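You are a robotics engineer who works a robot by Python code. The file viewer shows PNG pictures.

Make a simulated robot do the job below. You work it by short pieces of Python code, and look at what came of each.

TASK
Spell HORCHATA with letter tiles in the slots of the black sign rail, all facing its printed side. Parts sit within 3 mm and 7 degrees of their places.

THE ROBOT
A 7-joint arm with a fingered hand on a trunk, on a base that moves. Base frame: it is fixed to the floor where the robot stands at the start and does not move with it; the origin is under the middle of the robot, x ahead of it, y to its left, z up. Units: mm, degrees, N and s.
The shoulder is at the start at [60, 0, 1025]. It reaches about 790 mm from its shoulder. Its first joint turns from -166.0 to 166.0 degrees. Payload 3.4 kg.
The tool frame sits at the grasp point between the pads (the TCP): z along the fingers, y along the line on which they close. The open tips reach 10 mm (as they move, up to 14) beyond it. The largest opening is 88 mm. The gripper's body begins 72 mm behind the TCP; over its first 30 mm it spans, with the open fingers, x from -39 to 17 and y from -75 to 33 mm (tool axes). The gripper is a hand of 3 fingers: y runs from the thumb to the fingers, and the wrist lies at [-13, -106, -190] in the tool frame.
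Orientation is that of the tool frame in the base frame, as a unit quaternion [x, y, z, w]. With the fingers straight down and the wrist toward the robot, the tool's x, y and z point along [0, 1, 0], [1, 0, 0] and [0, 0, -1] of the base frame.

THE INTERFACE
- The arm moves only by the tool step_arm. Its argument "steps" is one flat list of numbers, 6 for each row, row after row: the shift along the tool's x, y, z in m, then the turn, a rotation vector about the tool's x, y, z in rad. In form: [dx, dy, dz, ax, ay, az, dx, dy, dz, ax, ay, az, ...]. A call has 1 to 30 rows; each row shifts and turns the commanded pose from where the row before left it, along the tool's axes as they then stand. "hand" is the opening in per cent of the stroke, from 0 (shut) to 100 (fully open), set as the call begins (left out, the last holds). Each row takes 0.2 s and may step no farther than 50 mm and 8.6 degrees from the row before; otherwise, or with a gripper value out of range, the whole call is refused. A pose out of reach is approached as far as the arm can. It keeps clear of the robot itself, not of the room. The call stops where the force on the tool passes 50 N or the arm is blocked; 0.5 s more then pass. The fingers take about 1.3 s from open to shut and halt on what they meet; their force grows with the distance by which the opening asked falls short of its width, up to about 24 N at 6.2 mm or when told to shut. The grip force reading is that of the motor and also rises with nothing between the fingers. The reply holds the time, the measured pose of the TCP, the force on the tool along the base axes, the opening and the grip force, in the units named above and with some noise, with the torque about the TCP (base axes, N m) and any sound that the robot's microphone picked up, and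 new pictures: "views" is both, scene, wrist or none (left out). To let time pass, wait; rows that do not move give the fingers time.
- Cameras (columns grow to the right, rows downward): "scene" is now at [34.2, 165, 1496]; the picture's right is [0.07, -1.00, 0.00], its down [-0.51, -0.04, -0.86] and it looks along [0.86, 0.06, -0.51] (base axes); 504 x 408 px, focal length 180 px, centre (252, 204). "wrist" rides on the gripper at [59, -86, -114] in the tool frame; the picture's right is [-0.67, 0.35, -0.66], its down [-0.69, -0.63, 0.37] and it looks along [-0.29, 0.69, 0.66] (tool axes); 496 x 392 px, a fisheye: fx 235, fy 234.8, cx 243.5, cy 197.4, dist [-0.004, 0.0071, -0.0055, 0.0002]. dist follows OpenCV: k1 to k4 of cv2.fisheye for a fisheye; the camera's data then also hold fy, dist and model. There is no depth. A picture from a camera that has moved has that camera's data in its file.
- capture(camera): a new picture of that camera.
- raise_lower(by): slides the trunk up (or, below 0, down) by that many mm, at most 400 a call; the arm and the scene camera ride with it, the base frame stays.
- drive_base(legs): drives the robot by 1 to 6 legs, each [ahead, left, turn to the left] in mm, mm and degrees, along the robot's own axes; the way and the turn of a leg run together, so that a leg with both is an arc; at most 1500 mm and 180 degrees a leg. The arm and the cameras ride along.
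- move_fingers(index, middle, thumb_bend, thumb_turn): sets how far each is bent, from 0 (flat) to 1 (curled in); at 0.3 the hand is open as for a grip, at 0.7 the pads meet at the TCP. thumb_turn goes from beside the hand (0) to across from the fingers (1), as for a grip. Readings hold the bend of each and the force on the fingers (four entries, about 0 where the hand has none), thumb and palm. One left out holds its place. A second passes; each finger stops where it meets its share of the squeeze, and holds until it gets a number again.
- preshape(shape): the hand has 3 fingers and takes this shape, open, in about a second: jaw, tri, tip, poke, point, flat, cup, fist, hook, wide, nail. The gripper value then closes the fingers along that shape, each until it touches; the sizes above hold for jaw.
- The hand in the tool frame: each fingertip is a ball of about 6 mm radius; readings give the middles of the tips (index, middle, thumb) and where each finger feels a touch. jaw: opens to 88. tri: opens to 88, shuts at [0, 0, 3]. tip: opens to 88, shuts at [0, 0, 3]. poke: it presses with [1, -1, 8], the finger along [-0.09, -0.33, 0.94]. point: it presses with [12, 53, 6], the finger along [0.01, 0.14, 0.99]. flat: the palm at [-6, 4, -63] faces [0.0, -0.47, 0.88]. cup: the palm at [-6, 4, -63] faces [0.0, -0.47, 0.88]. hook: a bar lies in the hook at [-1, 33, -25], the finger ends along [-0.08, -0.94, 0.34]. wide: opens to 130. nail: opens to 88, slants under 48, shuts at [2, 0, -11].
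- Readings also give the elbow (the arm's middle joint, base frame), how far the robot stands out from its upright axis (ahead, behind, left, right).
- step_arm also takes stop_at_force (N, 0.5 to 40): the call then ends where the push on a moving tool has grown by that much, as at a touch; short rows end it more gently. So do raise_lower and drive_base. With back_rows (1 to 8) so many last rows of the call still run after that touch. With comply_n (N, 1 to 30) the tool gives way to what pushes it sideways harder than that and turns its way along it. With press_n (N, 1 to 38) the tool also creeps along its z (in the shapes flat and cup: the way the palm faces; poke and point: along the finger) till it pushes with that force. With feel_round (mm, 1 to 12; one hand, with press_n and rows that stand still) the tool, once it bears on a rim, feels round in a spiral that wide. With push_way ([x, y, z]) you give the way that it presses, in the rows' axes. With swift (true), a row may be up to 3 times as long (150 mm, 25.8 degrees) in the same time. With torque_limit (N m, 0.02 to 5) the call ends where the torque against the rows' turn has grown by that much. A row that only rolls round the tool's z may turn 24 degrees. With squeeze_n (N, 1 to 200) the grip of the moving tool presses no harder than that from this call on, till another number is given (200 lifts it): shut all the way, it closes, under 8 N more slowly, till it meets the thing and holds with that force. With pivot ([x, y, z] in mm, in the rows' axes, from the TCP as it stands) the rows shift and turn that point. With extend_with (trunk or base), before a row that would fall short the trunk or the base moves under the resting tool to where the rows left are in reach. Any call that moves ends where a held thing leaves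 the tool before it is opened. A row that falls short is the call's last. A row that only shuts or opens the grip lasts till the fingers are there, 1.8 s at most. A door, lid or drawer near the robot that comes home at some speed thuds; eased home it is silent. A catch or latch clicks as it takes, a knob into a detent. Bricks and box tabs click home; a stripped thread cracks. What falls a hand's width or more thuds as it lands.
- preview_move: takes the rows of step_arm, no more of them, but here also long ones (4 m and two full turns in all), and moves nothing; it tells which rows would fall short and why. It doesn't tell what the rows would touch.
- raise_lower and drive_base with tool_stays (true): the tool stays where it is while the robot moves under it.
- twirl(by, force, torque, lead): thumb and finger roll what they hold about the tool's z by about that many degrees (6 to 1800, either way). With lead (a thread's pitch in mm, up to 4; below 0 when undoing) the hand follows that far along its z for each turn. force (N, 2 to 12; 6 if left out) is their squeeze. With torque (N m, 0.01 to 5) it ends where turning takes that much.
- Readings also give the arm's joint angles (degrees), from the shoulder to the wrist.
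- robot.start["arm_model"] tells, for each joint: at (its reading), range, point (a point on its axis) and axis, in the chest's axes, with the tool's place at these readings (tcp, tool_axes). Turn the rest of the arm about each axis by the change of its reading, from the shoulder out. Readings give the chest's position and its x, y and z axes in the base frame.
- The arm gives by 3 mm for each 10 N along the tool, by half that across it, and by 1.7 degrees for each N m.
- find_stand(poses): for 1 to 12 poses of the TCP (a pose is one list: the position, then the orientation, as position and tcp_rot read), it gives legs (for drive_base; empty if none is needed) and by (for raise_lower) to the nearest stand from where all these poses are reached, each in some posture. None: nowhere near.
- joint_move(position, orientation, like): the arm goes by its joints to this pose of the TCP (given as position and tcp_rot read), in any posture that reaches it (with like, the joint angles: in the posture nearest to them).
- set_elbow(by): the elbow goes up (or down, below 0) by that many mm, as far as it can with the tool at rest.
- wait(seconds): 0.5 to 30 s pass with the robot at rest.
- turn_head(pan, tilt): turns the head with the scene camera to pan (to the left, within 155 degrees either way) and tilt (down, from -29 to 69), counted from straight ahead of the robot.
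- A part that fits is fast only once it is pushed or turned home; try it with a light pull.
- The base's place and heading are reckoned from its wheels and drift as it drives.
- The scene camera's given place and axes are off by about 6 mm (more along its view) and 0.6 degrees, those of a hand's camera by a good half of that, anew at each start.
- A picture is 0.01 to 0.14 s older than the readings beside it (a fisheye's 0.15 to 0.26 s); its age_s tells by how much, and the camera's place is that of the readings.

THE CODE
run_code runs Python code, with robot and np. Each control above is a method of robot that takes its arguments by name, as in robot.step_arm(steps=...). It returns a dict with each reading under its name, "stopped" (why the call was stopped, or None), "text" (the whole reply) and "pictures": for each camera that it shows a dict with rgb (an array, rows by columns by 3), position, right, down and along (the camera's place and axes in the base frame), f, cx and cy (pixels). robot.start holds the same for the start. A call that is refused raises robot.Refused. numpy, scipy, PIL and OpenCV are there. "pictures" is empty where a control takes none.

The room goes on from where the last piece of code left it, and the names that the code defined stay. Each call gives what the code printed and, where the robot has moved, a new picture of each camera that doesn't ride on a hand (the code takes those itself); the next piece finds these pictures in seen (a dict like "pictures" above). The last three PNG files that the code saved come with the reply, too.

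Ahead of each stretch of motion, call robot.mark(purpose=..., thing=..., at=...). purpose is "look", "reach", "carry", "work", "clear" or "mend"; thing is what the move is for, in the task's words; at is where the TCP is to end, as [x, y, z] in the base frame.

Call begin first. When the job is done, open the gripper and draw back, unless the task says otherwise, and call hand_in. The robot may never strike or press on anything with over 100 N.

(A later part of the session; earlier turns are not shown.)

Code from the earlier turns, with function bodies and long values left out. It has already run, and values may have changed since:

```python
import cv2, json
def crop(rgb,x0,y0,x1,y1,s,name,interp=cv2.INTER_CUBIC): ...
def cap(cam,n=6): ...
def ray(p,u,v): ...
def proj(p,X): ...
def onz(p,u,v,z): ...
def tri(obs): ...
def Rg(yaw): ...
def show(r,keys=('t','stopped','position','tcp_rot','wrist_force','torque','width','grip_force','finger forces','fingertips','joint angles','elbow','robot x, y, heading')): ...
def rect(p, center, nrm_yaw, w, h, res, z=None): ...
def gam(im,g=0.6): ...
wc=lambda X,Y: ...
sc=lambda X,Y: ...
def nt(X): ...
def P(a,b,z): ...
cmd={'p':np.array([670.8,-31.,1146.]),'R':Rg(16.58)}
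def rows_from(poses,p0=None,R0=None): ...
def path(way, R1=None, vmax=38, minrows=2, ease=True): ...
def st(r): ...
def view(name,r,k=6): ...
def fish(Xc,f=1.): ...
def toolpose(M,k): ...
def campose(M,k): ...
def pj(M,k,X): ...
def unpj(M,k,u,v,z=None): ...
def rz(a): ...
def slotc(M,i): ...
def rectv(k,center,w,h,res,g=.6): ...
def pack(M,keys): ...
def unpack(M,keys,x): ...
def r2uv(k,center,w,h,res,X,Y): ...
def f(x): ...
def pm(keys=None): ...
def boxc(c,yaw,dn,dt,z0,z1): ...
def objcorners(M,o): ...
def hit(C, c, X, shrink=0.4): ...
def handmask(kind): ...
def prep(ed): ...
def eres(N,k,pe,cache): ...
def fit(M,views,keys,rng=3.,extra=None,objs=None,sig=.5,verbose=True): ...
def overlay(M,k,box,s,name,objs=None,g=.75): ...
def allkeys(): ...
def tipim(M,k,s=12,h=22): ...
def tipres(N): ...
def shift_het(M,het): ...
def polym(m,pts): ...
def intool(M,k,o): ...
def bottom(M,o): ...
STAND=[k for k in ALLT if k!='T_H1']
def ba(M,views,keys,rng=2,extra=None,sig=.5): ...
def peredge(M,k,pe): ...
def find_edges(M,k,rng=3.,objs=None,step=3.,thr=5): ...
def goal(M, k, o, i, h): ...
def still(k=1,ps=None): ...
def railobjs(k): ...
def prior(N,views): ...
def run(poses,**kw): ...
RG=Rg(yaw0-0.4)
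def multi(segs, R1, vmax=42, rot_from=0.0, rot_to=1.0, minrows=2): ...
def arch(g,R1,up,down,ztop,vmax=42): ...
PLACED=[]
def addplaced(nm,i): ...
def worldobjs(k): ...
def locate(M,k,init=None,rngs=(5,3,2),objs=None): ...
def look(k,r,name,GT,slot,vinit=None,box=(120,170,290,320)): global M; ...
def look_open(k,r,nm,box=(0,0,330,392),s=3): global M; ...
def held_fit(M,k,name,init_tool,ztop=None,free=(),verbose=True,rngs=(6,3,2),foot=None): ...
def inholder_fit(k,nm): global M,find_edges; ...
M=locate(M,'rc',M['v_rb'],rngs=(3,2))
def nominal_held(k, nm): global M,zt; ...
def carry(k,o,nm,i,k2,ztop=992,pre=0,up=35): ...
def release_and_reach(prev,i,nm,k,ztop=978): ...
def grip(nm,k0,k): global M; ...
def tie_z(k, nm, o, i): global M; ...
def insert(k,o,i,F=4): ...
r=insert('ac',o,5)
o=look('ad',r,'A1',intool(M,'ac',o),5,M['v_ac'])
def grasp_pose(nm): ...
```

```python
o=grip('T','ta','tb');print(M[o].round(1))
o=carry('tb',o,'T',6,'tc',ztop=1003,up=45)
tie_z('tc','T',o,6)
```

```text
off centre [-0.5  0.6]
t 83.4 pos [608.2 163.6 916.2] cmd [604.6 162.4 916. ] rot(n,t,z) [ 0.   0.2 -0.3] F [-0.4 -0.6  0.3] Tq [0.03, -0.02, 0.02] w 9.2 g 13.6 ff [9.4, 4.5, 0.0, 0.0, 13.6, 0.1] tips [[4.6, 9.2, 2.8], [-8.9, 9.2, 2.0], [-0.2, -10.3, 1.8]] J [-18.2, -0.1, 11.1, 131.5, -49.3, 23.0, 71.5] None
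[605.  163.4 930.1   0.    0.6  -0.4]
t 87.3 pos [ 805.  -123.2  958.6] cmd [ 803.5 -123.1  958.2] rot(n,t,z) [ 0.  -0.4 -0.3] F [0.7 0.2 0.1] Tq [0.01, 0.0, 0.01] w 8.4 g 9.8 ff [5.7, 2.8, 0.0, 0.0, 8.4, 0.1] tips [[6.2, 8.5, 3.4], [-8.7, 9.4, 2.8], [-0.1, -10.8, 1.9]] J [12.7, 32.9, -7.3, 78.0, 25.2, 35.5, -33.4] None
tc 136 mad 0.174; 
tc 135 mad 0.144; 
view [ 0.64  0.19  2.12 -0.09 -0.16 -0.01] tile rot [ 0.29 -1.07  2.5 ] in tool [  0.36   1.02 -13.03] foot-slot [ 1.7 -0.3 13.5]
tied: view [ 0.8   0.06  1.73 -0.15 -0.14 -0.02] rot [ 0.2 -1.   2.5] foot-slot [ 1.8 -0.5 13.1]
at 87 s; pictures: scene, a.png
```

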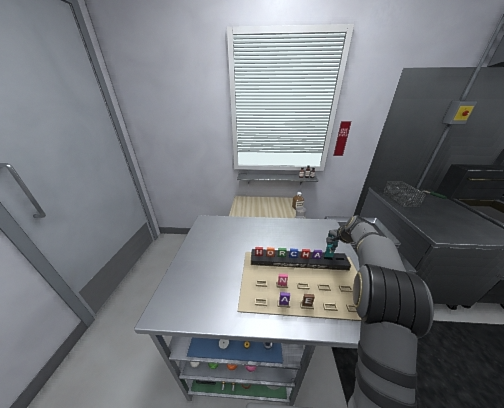

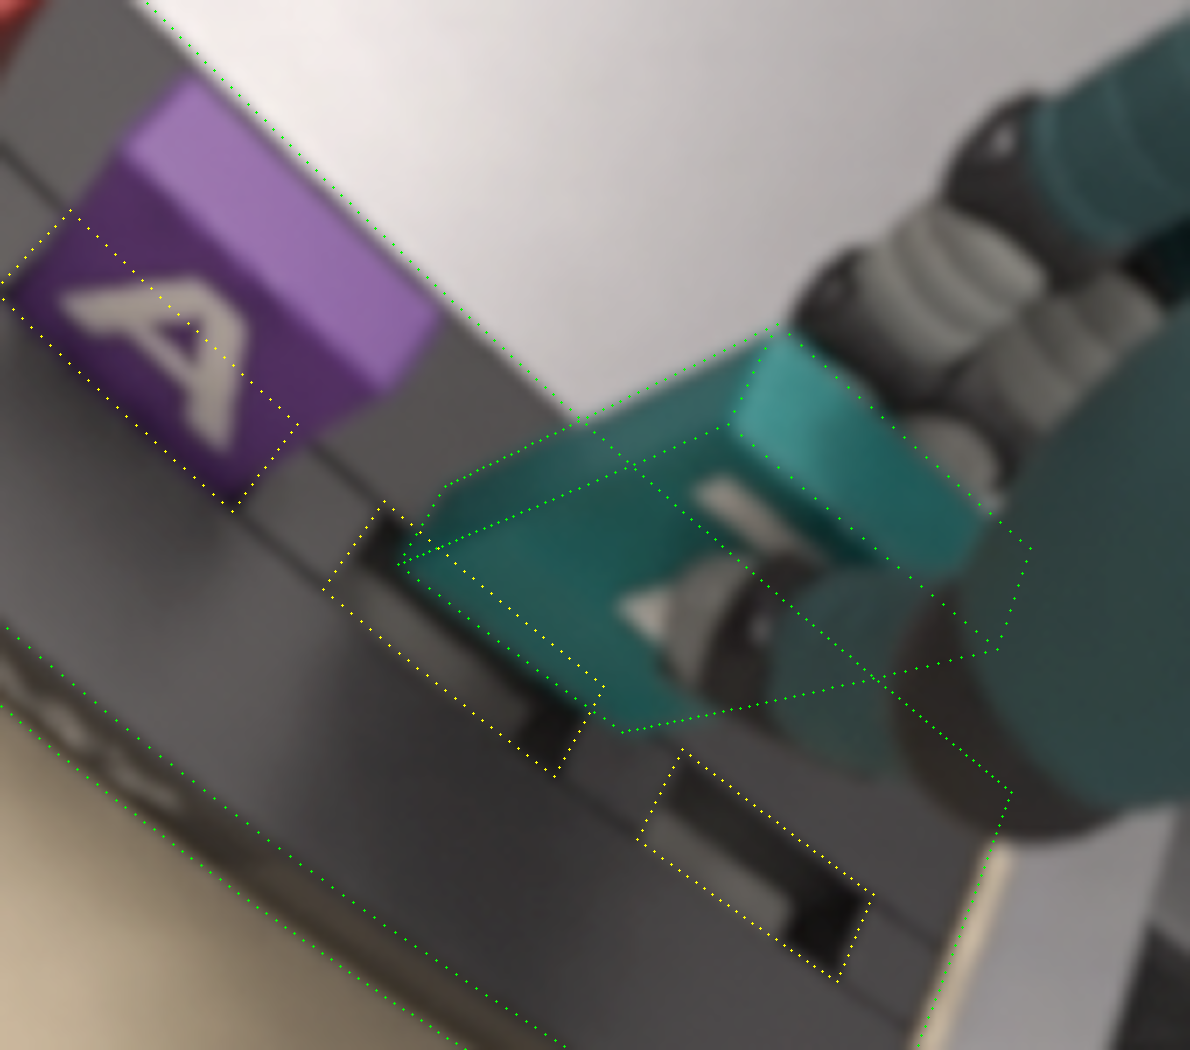

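```python
r=insert('tc',o,6)
o=look('td',r,'T',intool(M,'tc',o),6,M['v_tc'])
```

```text
STOPPED stopped in row 9: the force on the tool changed by as much a off line 1.2
t 90.2 pos [ 805.1 -122.9  927.6] cmd [ 802.5 -122.4  927.6] rot(n,t,z) [-0.2  0.1 -3.2] F [ 0.1 -1.6  0.9] Tq [0.0, 0.0, 0.01] w 8.4 g 9.4 ff [5.9, 3.6, 0.1, 0.0, 9.4, 0.0] tips [[5.0, 8.7, 2.8], [-9.0, 9.2, 2.0], [-0.1, -10.8, 1.9]] J [11.4, 34.8, -8.0, 80.9, 24.9, 30.4, -31.0] stopped in row 9: the force on the tool changed by as much as was asked; the commanded pose now lies on the row's line, as far along as the tool got
depth by command -17.5 by reading -17.9
td 111 mad 0.234; 
td 35 mad 0.122; 
view [ 1.33 -0.01 -0.37  0.05 -0.26  0.  ] tile rot [-0.74 -1.96  0.08] in tool [ -0.07   1.75 -12.58] foot-slot [  3.3  -1.4 -20. ]
at 90 s; pictures: scene, a.png
```

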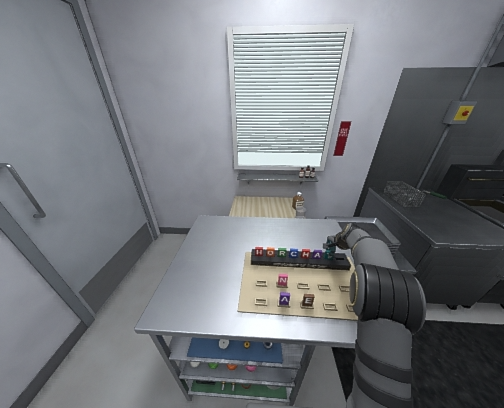

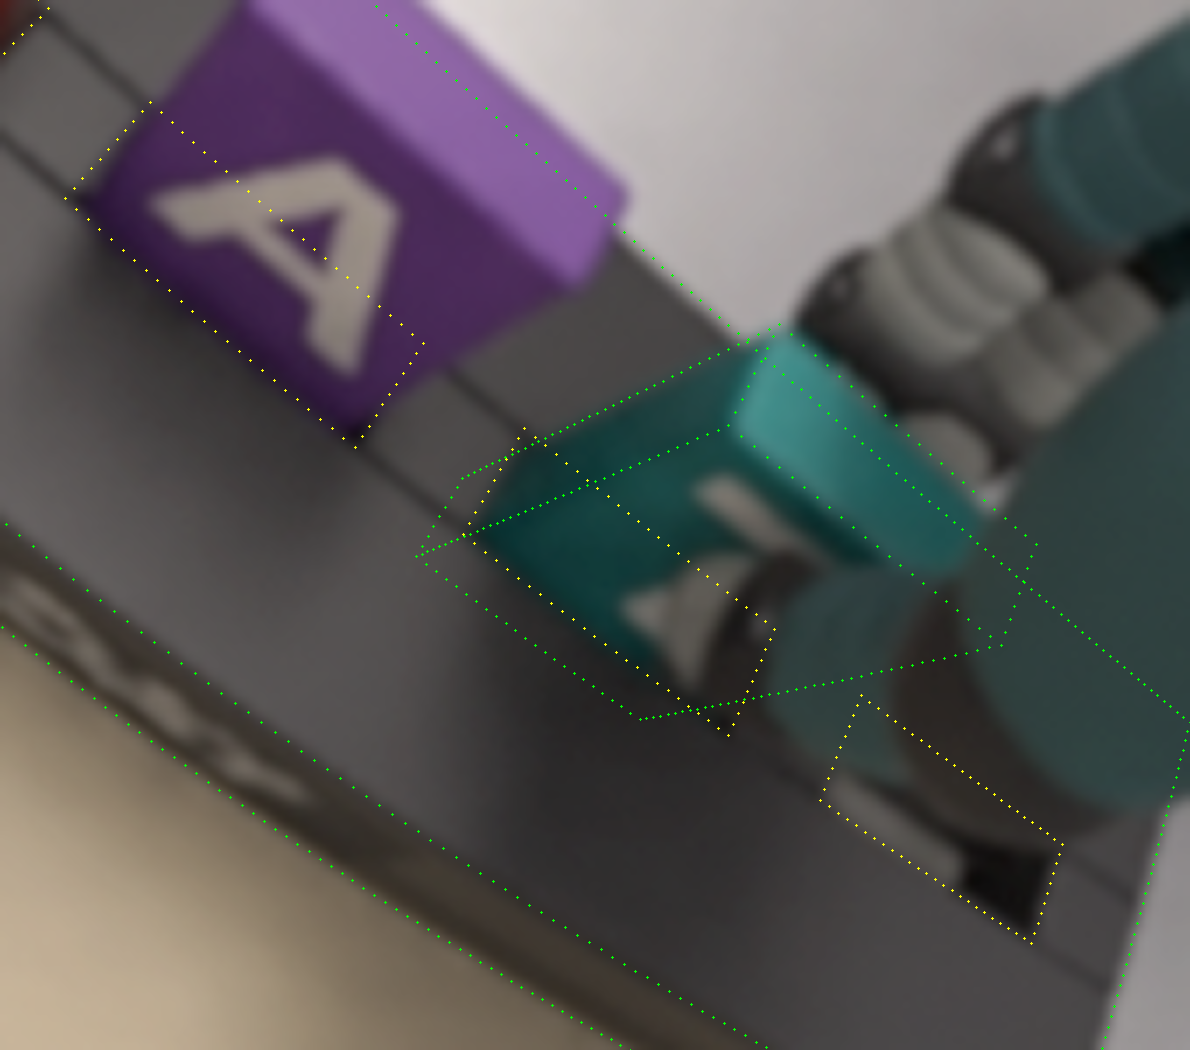

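```python
release_and_reach('T',6,'A2','ba',ztop=980)
```

```text
t 91.8 pos [ 805.  -122.7  927.3] cmd [ 802.5 -122.4  927.6] rot(n,t,z) [-0.3  0.6 -3.4] F [0.1 0.4 0.1] Tq [-0.04, 0.0, 0.0] w 34.8 g 0.0 ff [0.0, 0.0, 0.0, 0.0, 0.1, 0.0] tips [[5.0, 23.8, 3.8], [-8.8, 23.5, 2.5], [0.0, -25.3, 3.2]] J [11.1, 35.0, -8.3, 80.5, 24.5, 31.1, -30.5] None
every row is in reach
fingertips at the last pose, as now be
t 95.2 pos [607.3  84.3 915. ] cmd [603.8  83.  916. ] rot(n,t,z) [ 0.   0.  -0.2] F [ 0.4 -0.3 -0.2] Tq [0.02, -0.02, 0.03] w 34.9 g 0.1 ff [0.1, 0.0, 0.0, 0.0, 0.1, 0.0] tips [[5.0, 23.8, 3.8], [-8.8, 23.5, 2.5], [0.0, -25.3, 3.2]] J [-5.8, -6.3, 7.8, 138.3, -32.8, 14.1, 43.8] None
ba 186 mad 0.291; 
ba 38 mad 0.158; 
[-1.45  0.44  0.54  0.34  0.4   0.27] tool [602.4  83.4 916.5] tile [604.1  83.6  -1.8]
at 95 s; pictures: scene, a.png
```

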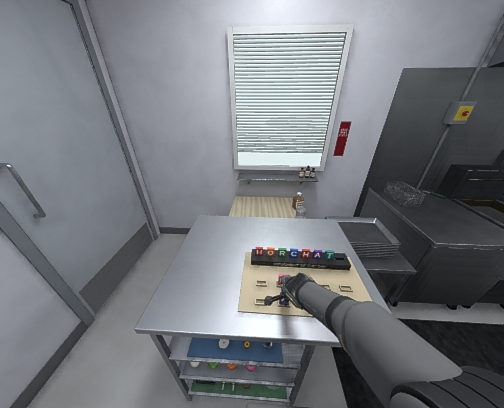

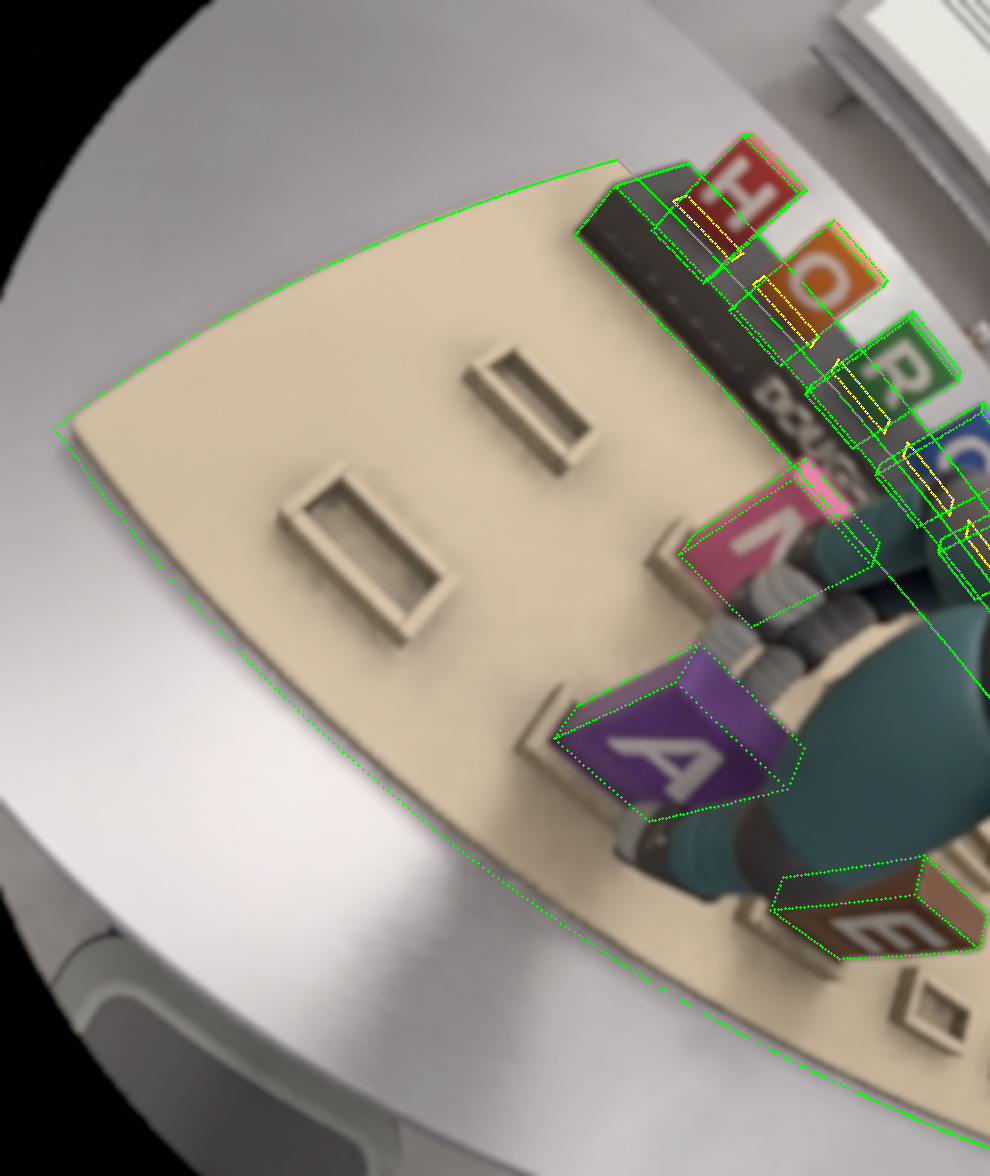

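```python
o=grip('A2','ba','bb');print(M[o].round(1))
o=carry('bb',o,'A2',7,'bc',ztop=1003,up=45)
tie_z('bc','A2',o,7)
overlay(M,'bc',(20,80,340,380),4,'b.png',objs=['rail','board',o]+PLACED[-3:]+['s%d'%i for i in range(8)],g=.6);
```

```text
off centre [ 0.5 -0.1]
t 96.8 pos [604.7  84.3 915.3] cmd [603.8  83.  916. ] rot(n,t,z) [ 0.   0.  -0.2] F [ 0.6 -0.1 -0.3] Tq [-0.01, -0.03, -0.01] w 10.5 g 15.9 ff [9.3, 4.2, 0.1, 0.0, 12.9, 0.0] tips [[6.2, 10.2, 3.0], [-9.0, 10.5, 3.3], [-0.5, -9.0, 0.9]] J [-5.8, -6.4, 7.7, 138.4, -32.8, 14.0, 43.8] None
[603.5  83.6 930.1   0.   -0.6  -0.4]
t 100.7 pos [ 806.9 -173.1  956.8] cmd [ 803.3 -172.7  957.6] rot(n,t,z) [-0.1  0.7 -0.3] F [-0.6  0.2 -0.2] Tq [0.01, -0.02, 0.0] w 9.6 g 14.7 ff [8.8, 2.9, 0.0, 0.0, 11.7, 0.0] tips [[4.8, 9.1, 2.9], [-9.1, 10.2, 3.3], [-0.2, -8.7, 2.8]] J [12.2, 39.0, -17.4, 69.6, 36.1, 43.0, -42.7] None
bc 103 mad 0.183; 
bc 128 mad 0.137; 
view [ 0.84 -0.14 -0.29  0.09 -0.28  0.04] tile rot [-1.6   1.77  3.5 ] in tool [  0.81   2.93 -13.73] foot-slot [ 1.3 -1.8 11.2]
tied: view [ 0.77 -0.05 -0.1   0.09 -0.29  0.04] rot [-1.6  1.8  3.5] foot-slot [ 1.3 -1.7 11.4]
at 101 s; pictures: scene, a.png, b.png
```

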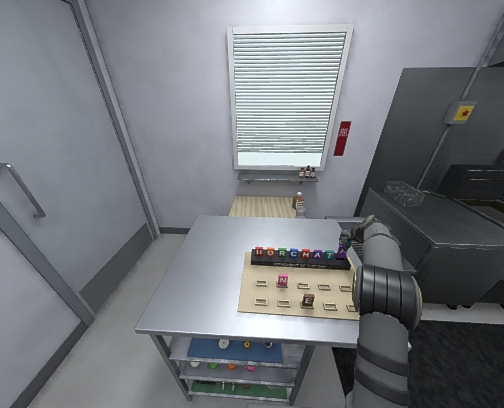

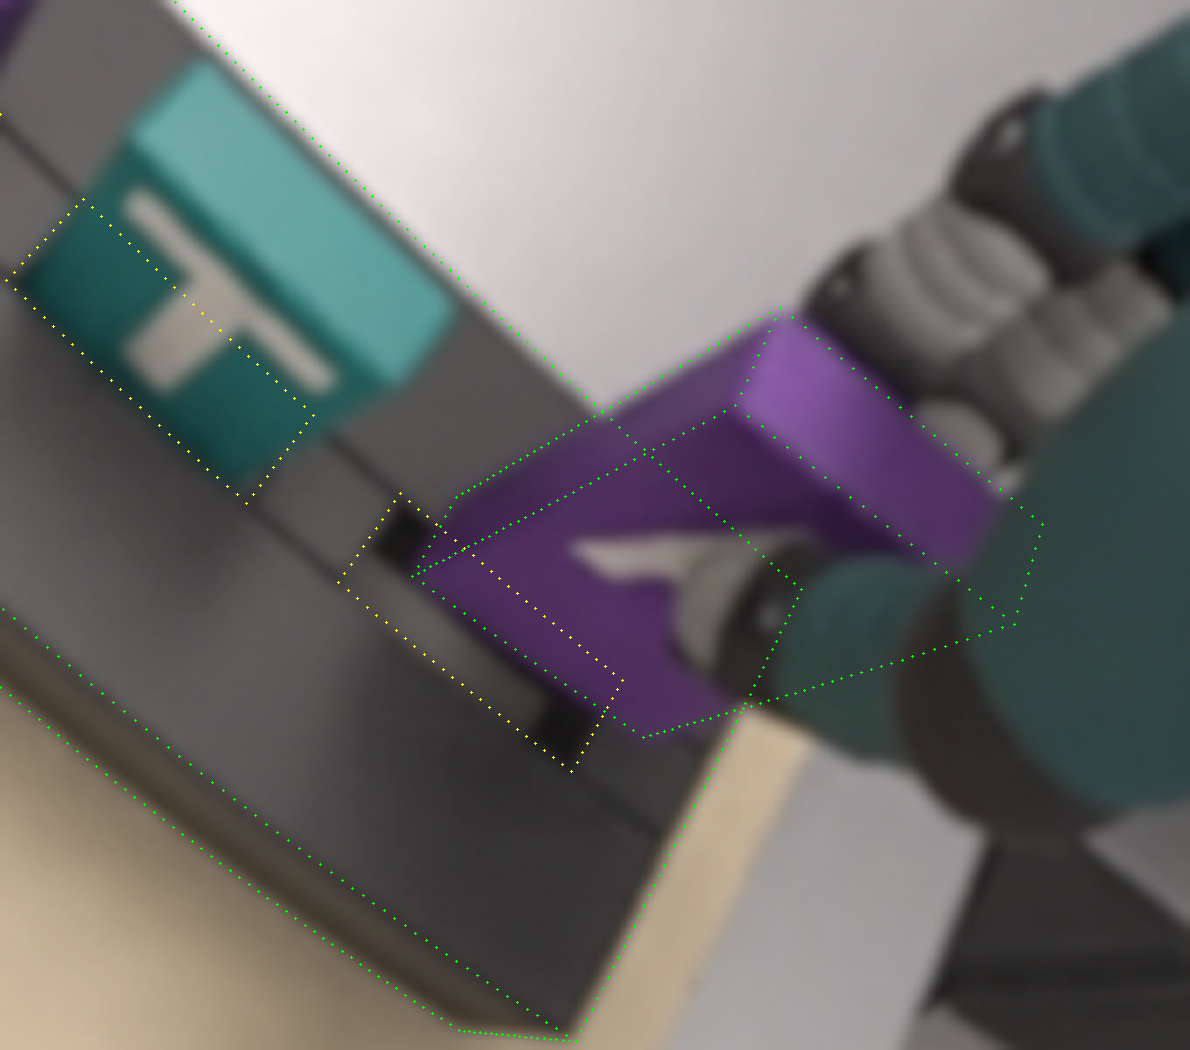

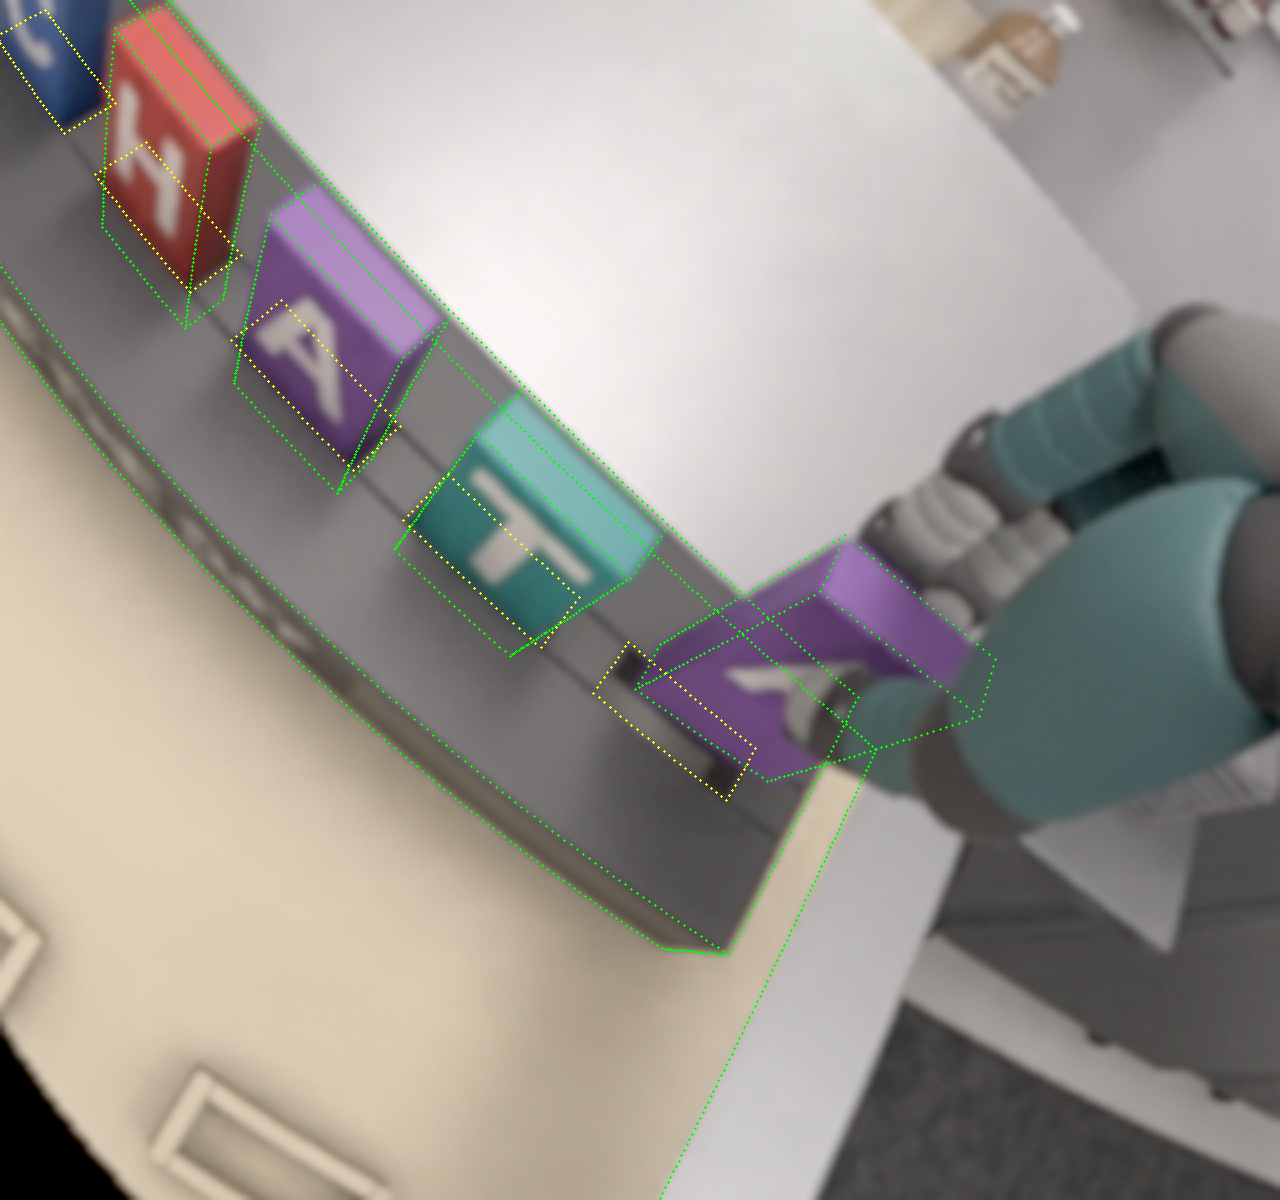

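```python
r=insert('bc',o,7)
o=look('bd',r,'A2',intool(M,'bc',o),7,M['v_bc'])
```

```text
STOPPED stopped in row 6: the force on the tool changed by as much a off line 1.5
t 102.3 pos [ 803.6 -173.1  941.7] cmd [ 800.6 -172.1  941.7] rot(n,t,z) [ 1.6 -1.4 -4.4] F [-0.2  0.3  0.8] Tq [0.02, -0.04, -0.02] w 11.0 g 14.0 ff [8.8, 2.5, 0.0, 0.0, 11.4, 0.1] tips [[4.7, 9.1, 2.6], [-9.1, 10.2, 3.3], [0.6, -10.2, 1.7]] J [12.4, 37.3, -16.4, 75.5, 38.6, 37.1, -42.3] stopped in row 6: the force on the tool changed by as much as was asked; the commanded pose now lies on the row's line, as far along as the tool got
depth by command -4.4 by reading -3.7
bd 91 mad 0.265; 
bd 49 mad 0.094; 
view [ 0.68 -0.45  1.15  0.16 -0.31 -0.18] tile rot [ 5.07 -0.78 -1.35] in tool [ -1.29   3.13 -13.68] foot-slot [ 0.8  2.8 -3.1]
at 102 s; pictures: scene, a.png
```

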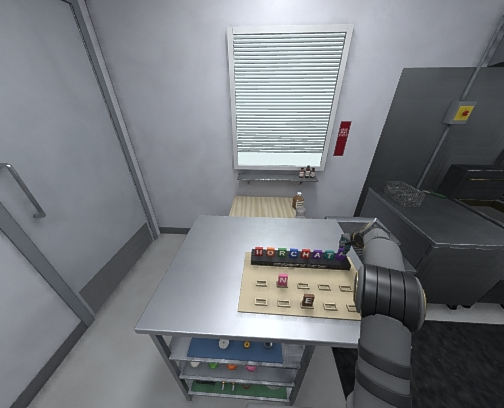

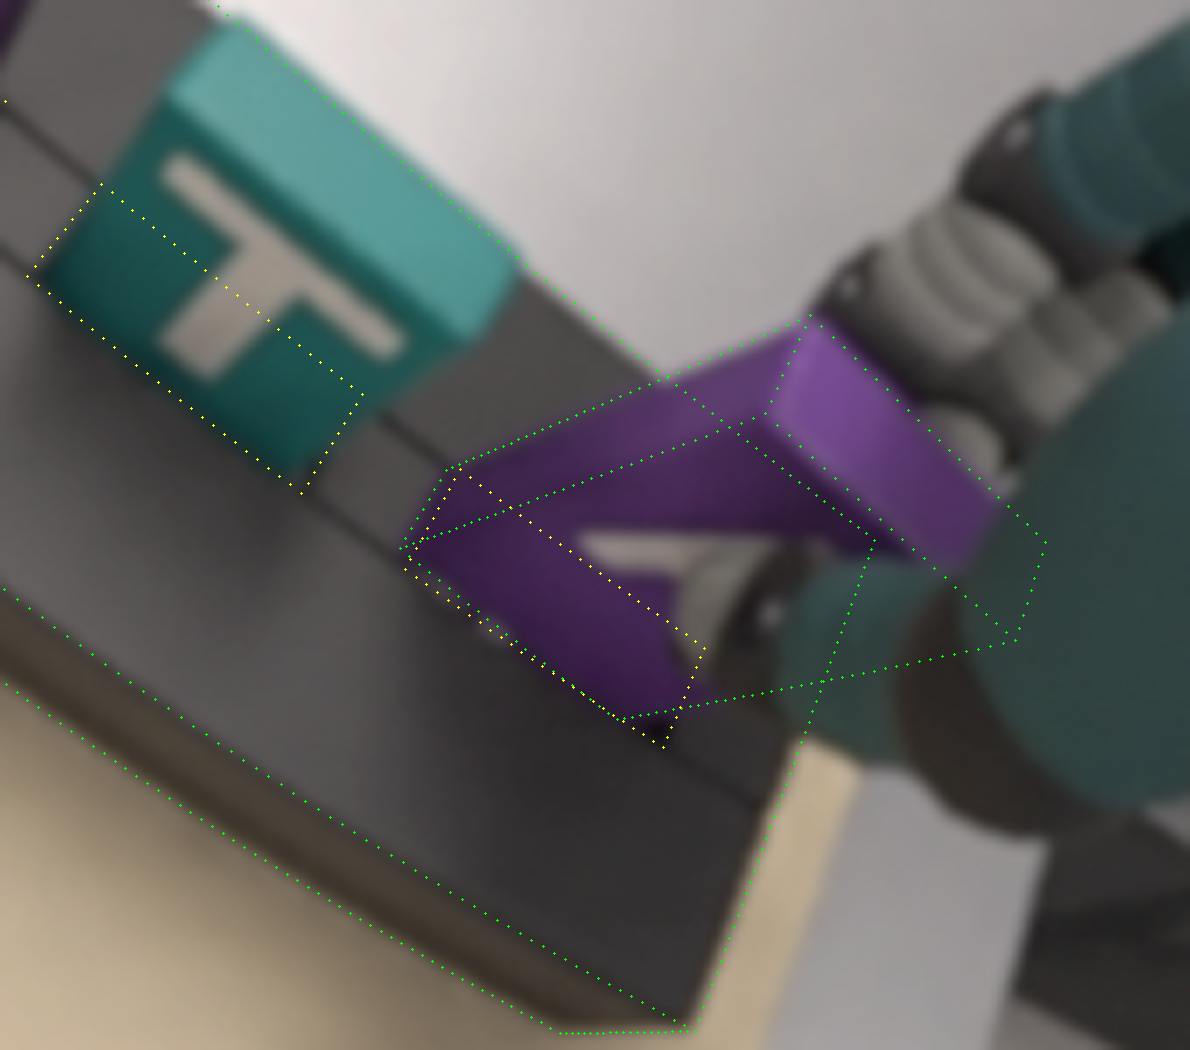

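```python
gp,gR=goal(M,'bd',o,7,3.5);GT=intool(M,'bd',o);print(nt(gp))
robot.mark(purpose='mend',thing='letter tile A',at=[float(x) for x in gp])
ps=path([cmd['p']+[0,0,6.5],gp],gR,minrows=3)
r=run(ps+still(1,ps));st(r)
o=look('be',r,'A2',GT,7,M['v_bd'])
tie_z('be','A2',o,7)
```

```text
[ 800.5 -170.9  948.4]
t 103.3 pos [ 802.  -170.8  950.6] cmd [ 800.5 -170.9  948.4] rot(n,t,z) [-3.3 -0.7 -3.4] F [-0.6  0.4 -0.8] Tq [-0.01, 0.01, 0.0] w 10.4 g 16.3 ff [9.9, 3.2, 0.0, 0.0, 13.1, 0.1] tips [[4.7, 9.3, 2.4], [-9.1, 10.2, 3.3], [0.6, -9.6, 2.5]] J [8.5, 36.0, -19.1, 76.6, 34.0, 35.3, -40.5] None
be 89 mad 0.213; 
be 127 mad 0.165; 
view [ 0.39  0.07  0.19  0.33 -0.31 -0.3 ] tile rot [-2.69 -0.05  0.26] in tool [  0.14   2.86 -13.81] foot-slot [-0.4 -0.9  2.7]
tied: view [ 0.04  1.04  1.63  0.32 -0.27 -0.29] rot [-2.7 -0.   0.3] foot-slot [-0.8  0.1  4.1]
at 103 s; pictures: scene, a.png
```

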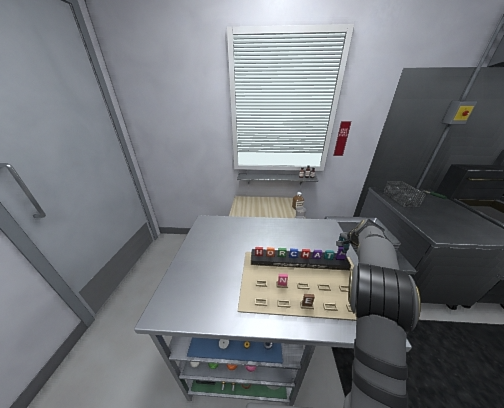

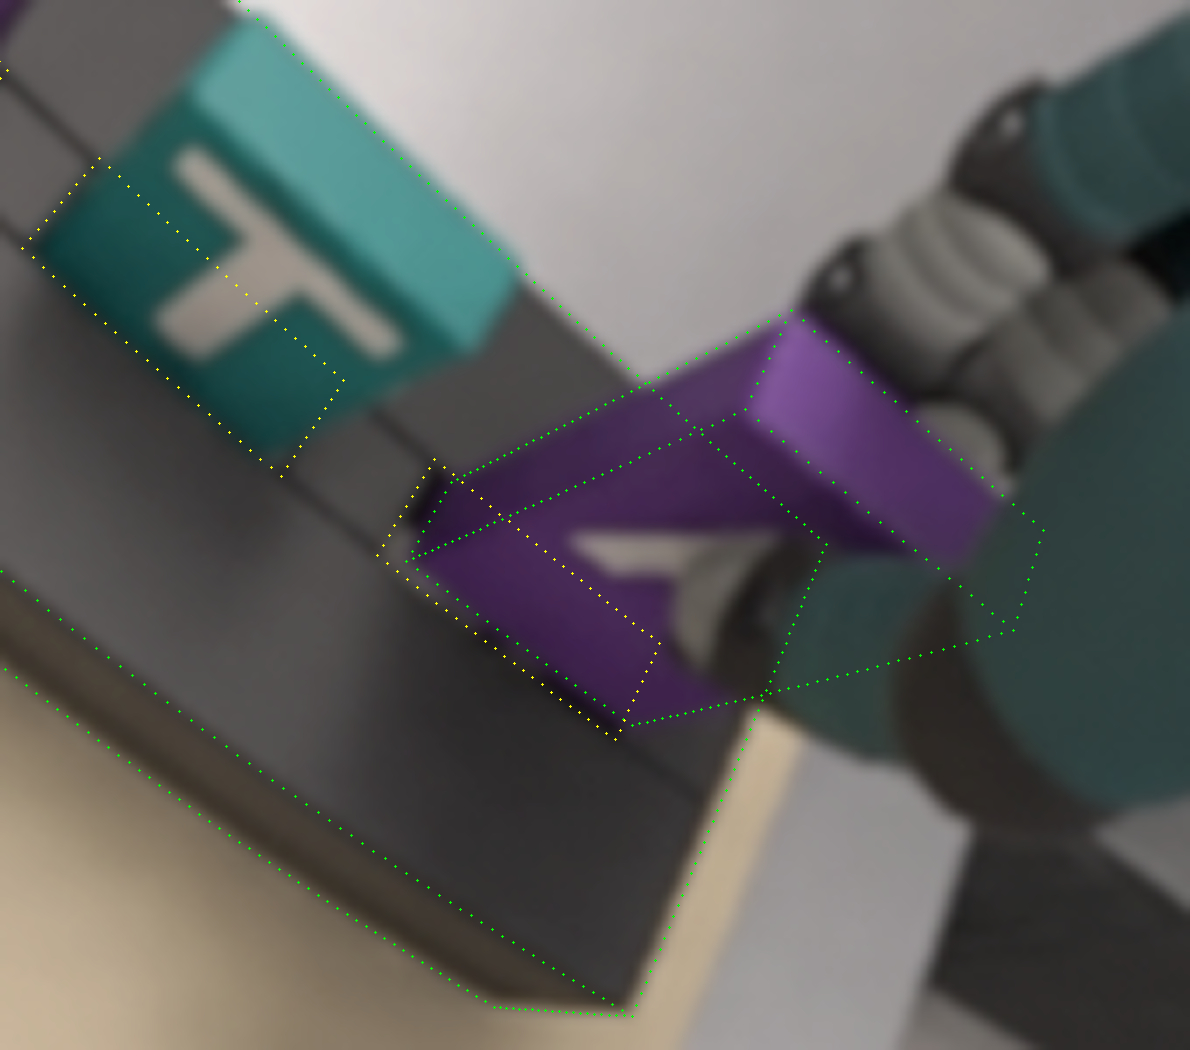

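```python
gp,gR=goal(M,'be',o,7,0);gp=gp+P(-.5,0.1,0)
robot.mark(purpose='carry',thing='letter tile A',at=[float(x) for x in gp-[0,0,18]])
ps=[(gp+[0,0,z],gR) for z in (3.5,2,-1,-5,-10,-14.5,-17.5,-19,-20)]
r=run(ps,stop_at_force=4);st(r);print(cmd['p'][2]-gp[2])
o=look('bf',r,'A2',intool(M,'be',o),7,M['v_be'])
```

```text
t 105.4 pos [ 803.6 -173.8  927.4] cmd [ 800.8 -173.   924.4] rot(n,t,z) [-0.9 -0.5 -3.8] F [-0.5 -1.1  1.2] Tq [-0.02, -0.01, 0.02] w 10.4 g 15.6 ff [9.9, 3.3, 0.0, 0.0, 13.4, 0.1] tips [[4.7, 9.3, 2.4], [-9.1, 10.2, 3.3], [0.6, -9.6, 2.5]] J [11.4, 38.5, -16.5, 76.5, 37.1, 34.3, -42.6] None
-20.0
bf 72 mad 0.156; 
bf 39 mad 0.093; 
view [ 1.44 -0.66  1.74  0.   -0.23 -0.01] tile rot [0.3  0.16 0.64] in tool [  0.04   2.98 -13.58] foot-slot [  0.9  -1.3 -20.1]
at 105 s; pictures: scene, a.png
```

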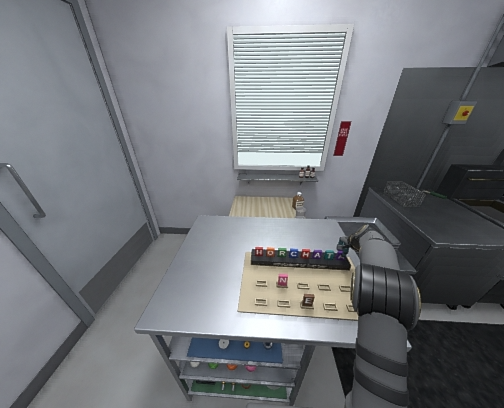

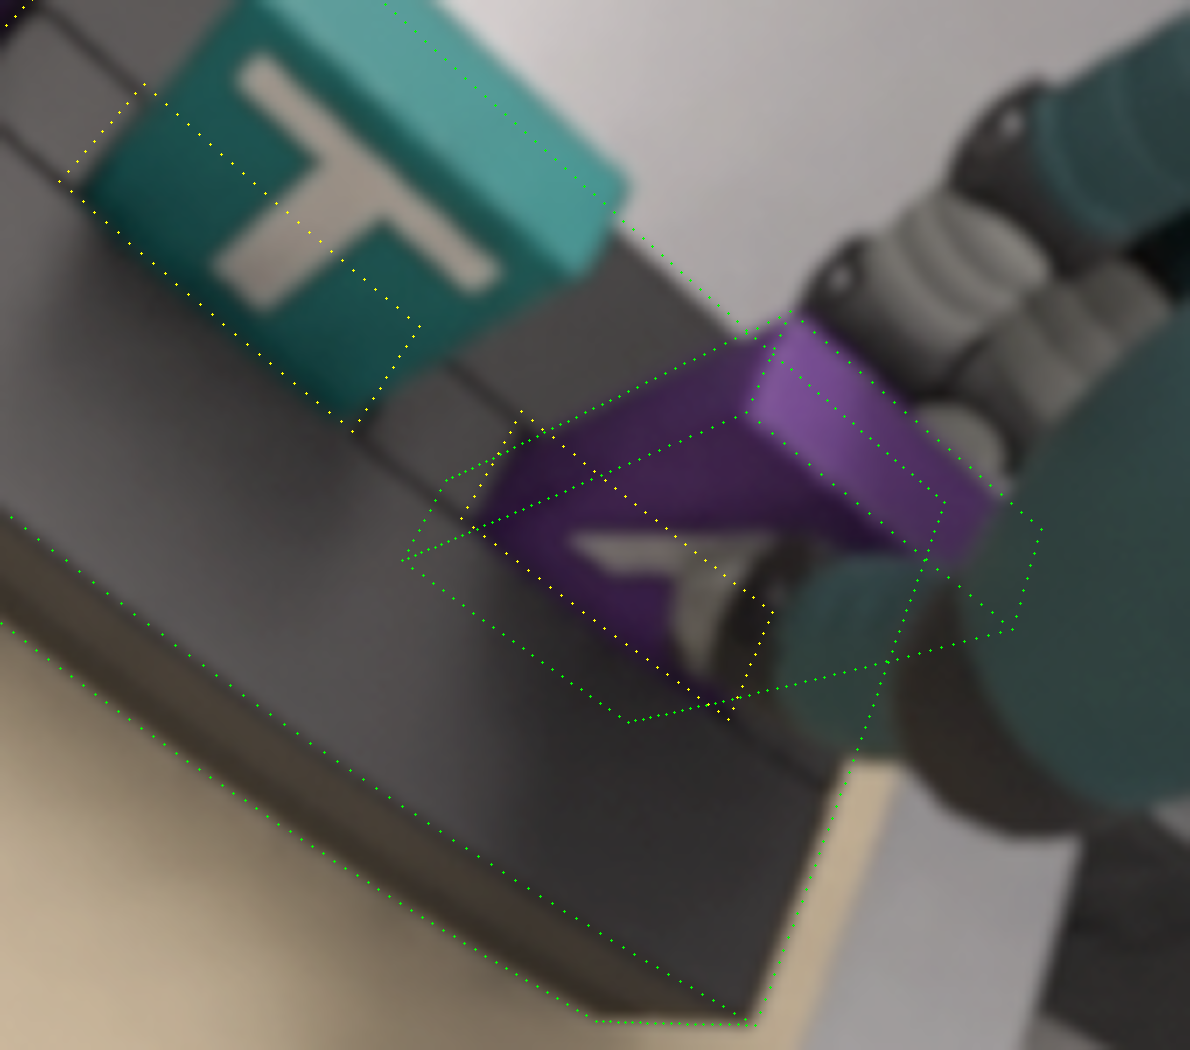

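```python
g=P(670,-185,1030)
robot.mark(purpose='clear',thing='letter tile A',at=[float(x) for x in g])
r=run(still(1),hand=42);st(r);addplaced('A2',7)
a=cmd['p']+[0,0,35]
ps=multi([[a],[a+[0,0,45],P(740,-180,1030),g]],RG,42,25,10)
r=run(ps[:4],hand=42) if False else None
r=run(ps+still(1,ps));st(r)
w=view('fin',r);w['mask']='half';w['tiles']=list(STAND)+PLACED
M=locate(M,'fin');print(M['v_fin'].round(2))
crop(gam(w['rgb'],.8),0,0,300,330,4,'w.png')
overlay(M,'fin',(20,0,260,240),5,'a.png',objs=PLACED+STAND)
S=cap('scene',6);crop(S['rgb'],230,235,390,330,8,'b.png',cv2.INTER_LANCZOS4)
```

```text
t 106.9 pos [ 804.5 -173.8  925.5] cmd [ 800.8 -173.   924.4] rot(n,t,z) [-0.9 -0.5 -3.8] F [ 0.5 -0.   0.5] Tq [0.03, -0.02, 0.03] w 37.2 g 0.0 ff [0.1, 0.0, 0.1, 0.0, 0.1, 0.0] tips [[5.1, 24.5, 1.9], [-10.1, 24.7, 2.9], [-0.2, -25.3, 1.9]] J [11.5, 38.6, -16.4, 76.5, 37.2, 34.2, -42.8] None
t 108.9 pos [ 671.  -184.3 1029.3] cmd [ 670. -185. 1030.] rot(n,t,z) [ 0.1 -0.1 -0.7] F [-0.  -0.1  0.2] Tq [-0.01, 0.0, 0.0] w 37.6 g 0.1 ff [0.0, 0.1, 0.0, 0.0, 0.0, 0.0] tips [[5.1, 24.5, 1.9], [-10.1, 24.7, 2.9], [-0.2, -25.3, 1.9]] J [14.6, 8.6, -20.0, 98.9, 32.1, 45.1, -50.3] None
fin 144 mad 0.117; 
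[ 0.68  1.14 -0.16  0.13 -0.12 -0.27]
at 109 s; pictures: scene, w.png, a.png, b.png
```

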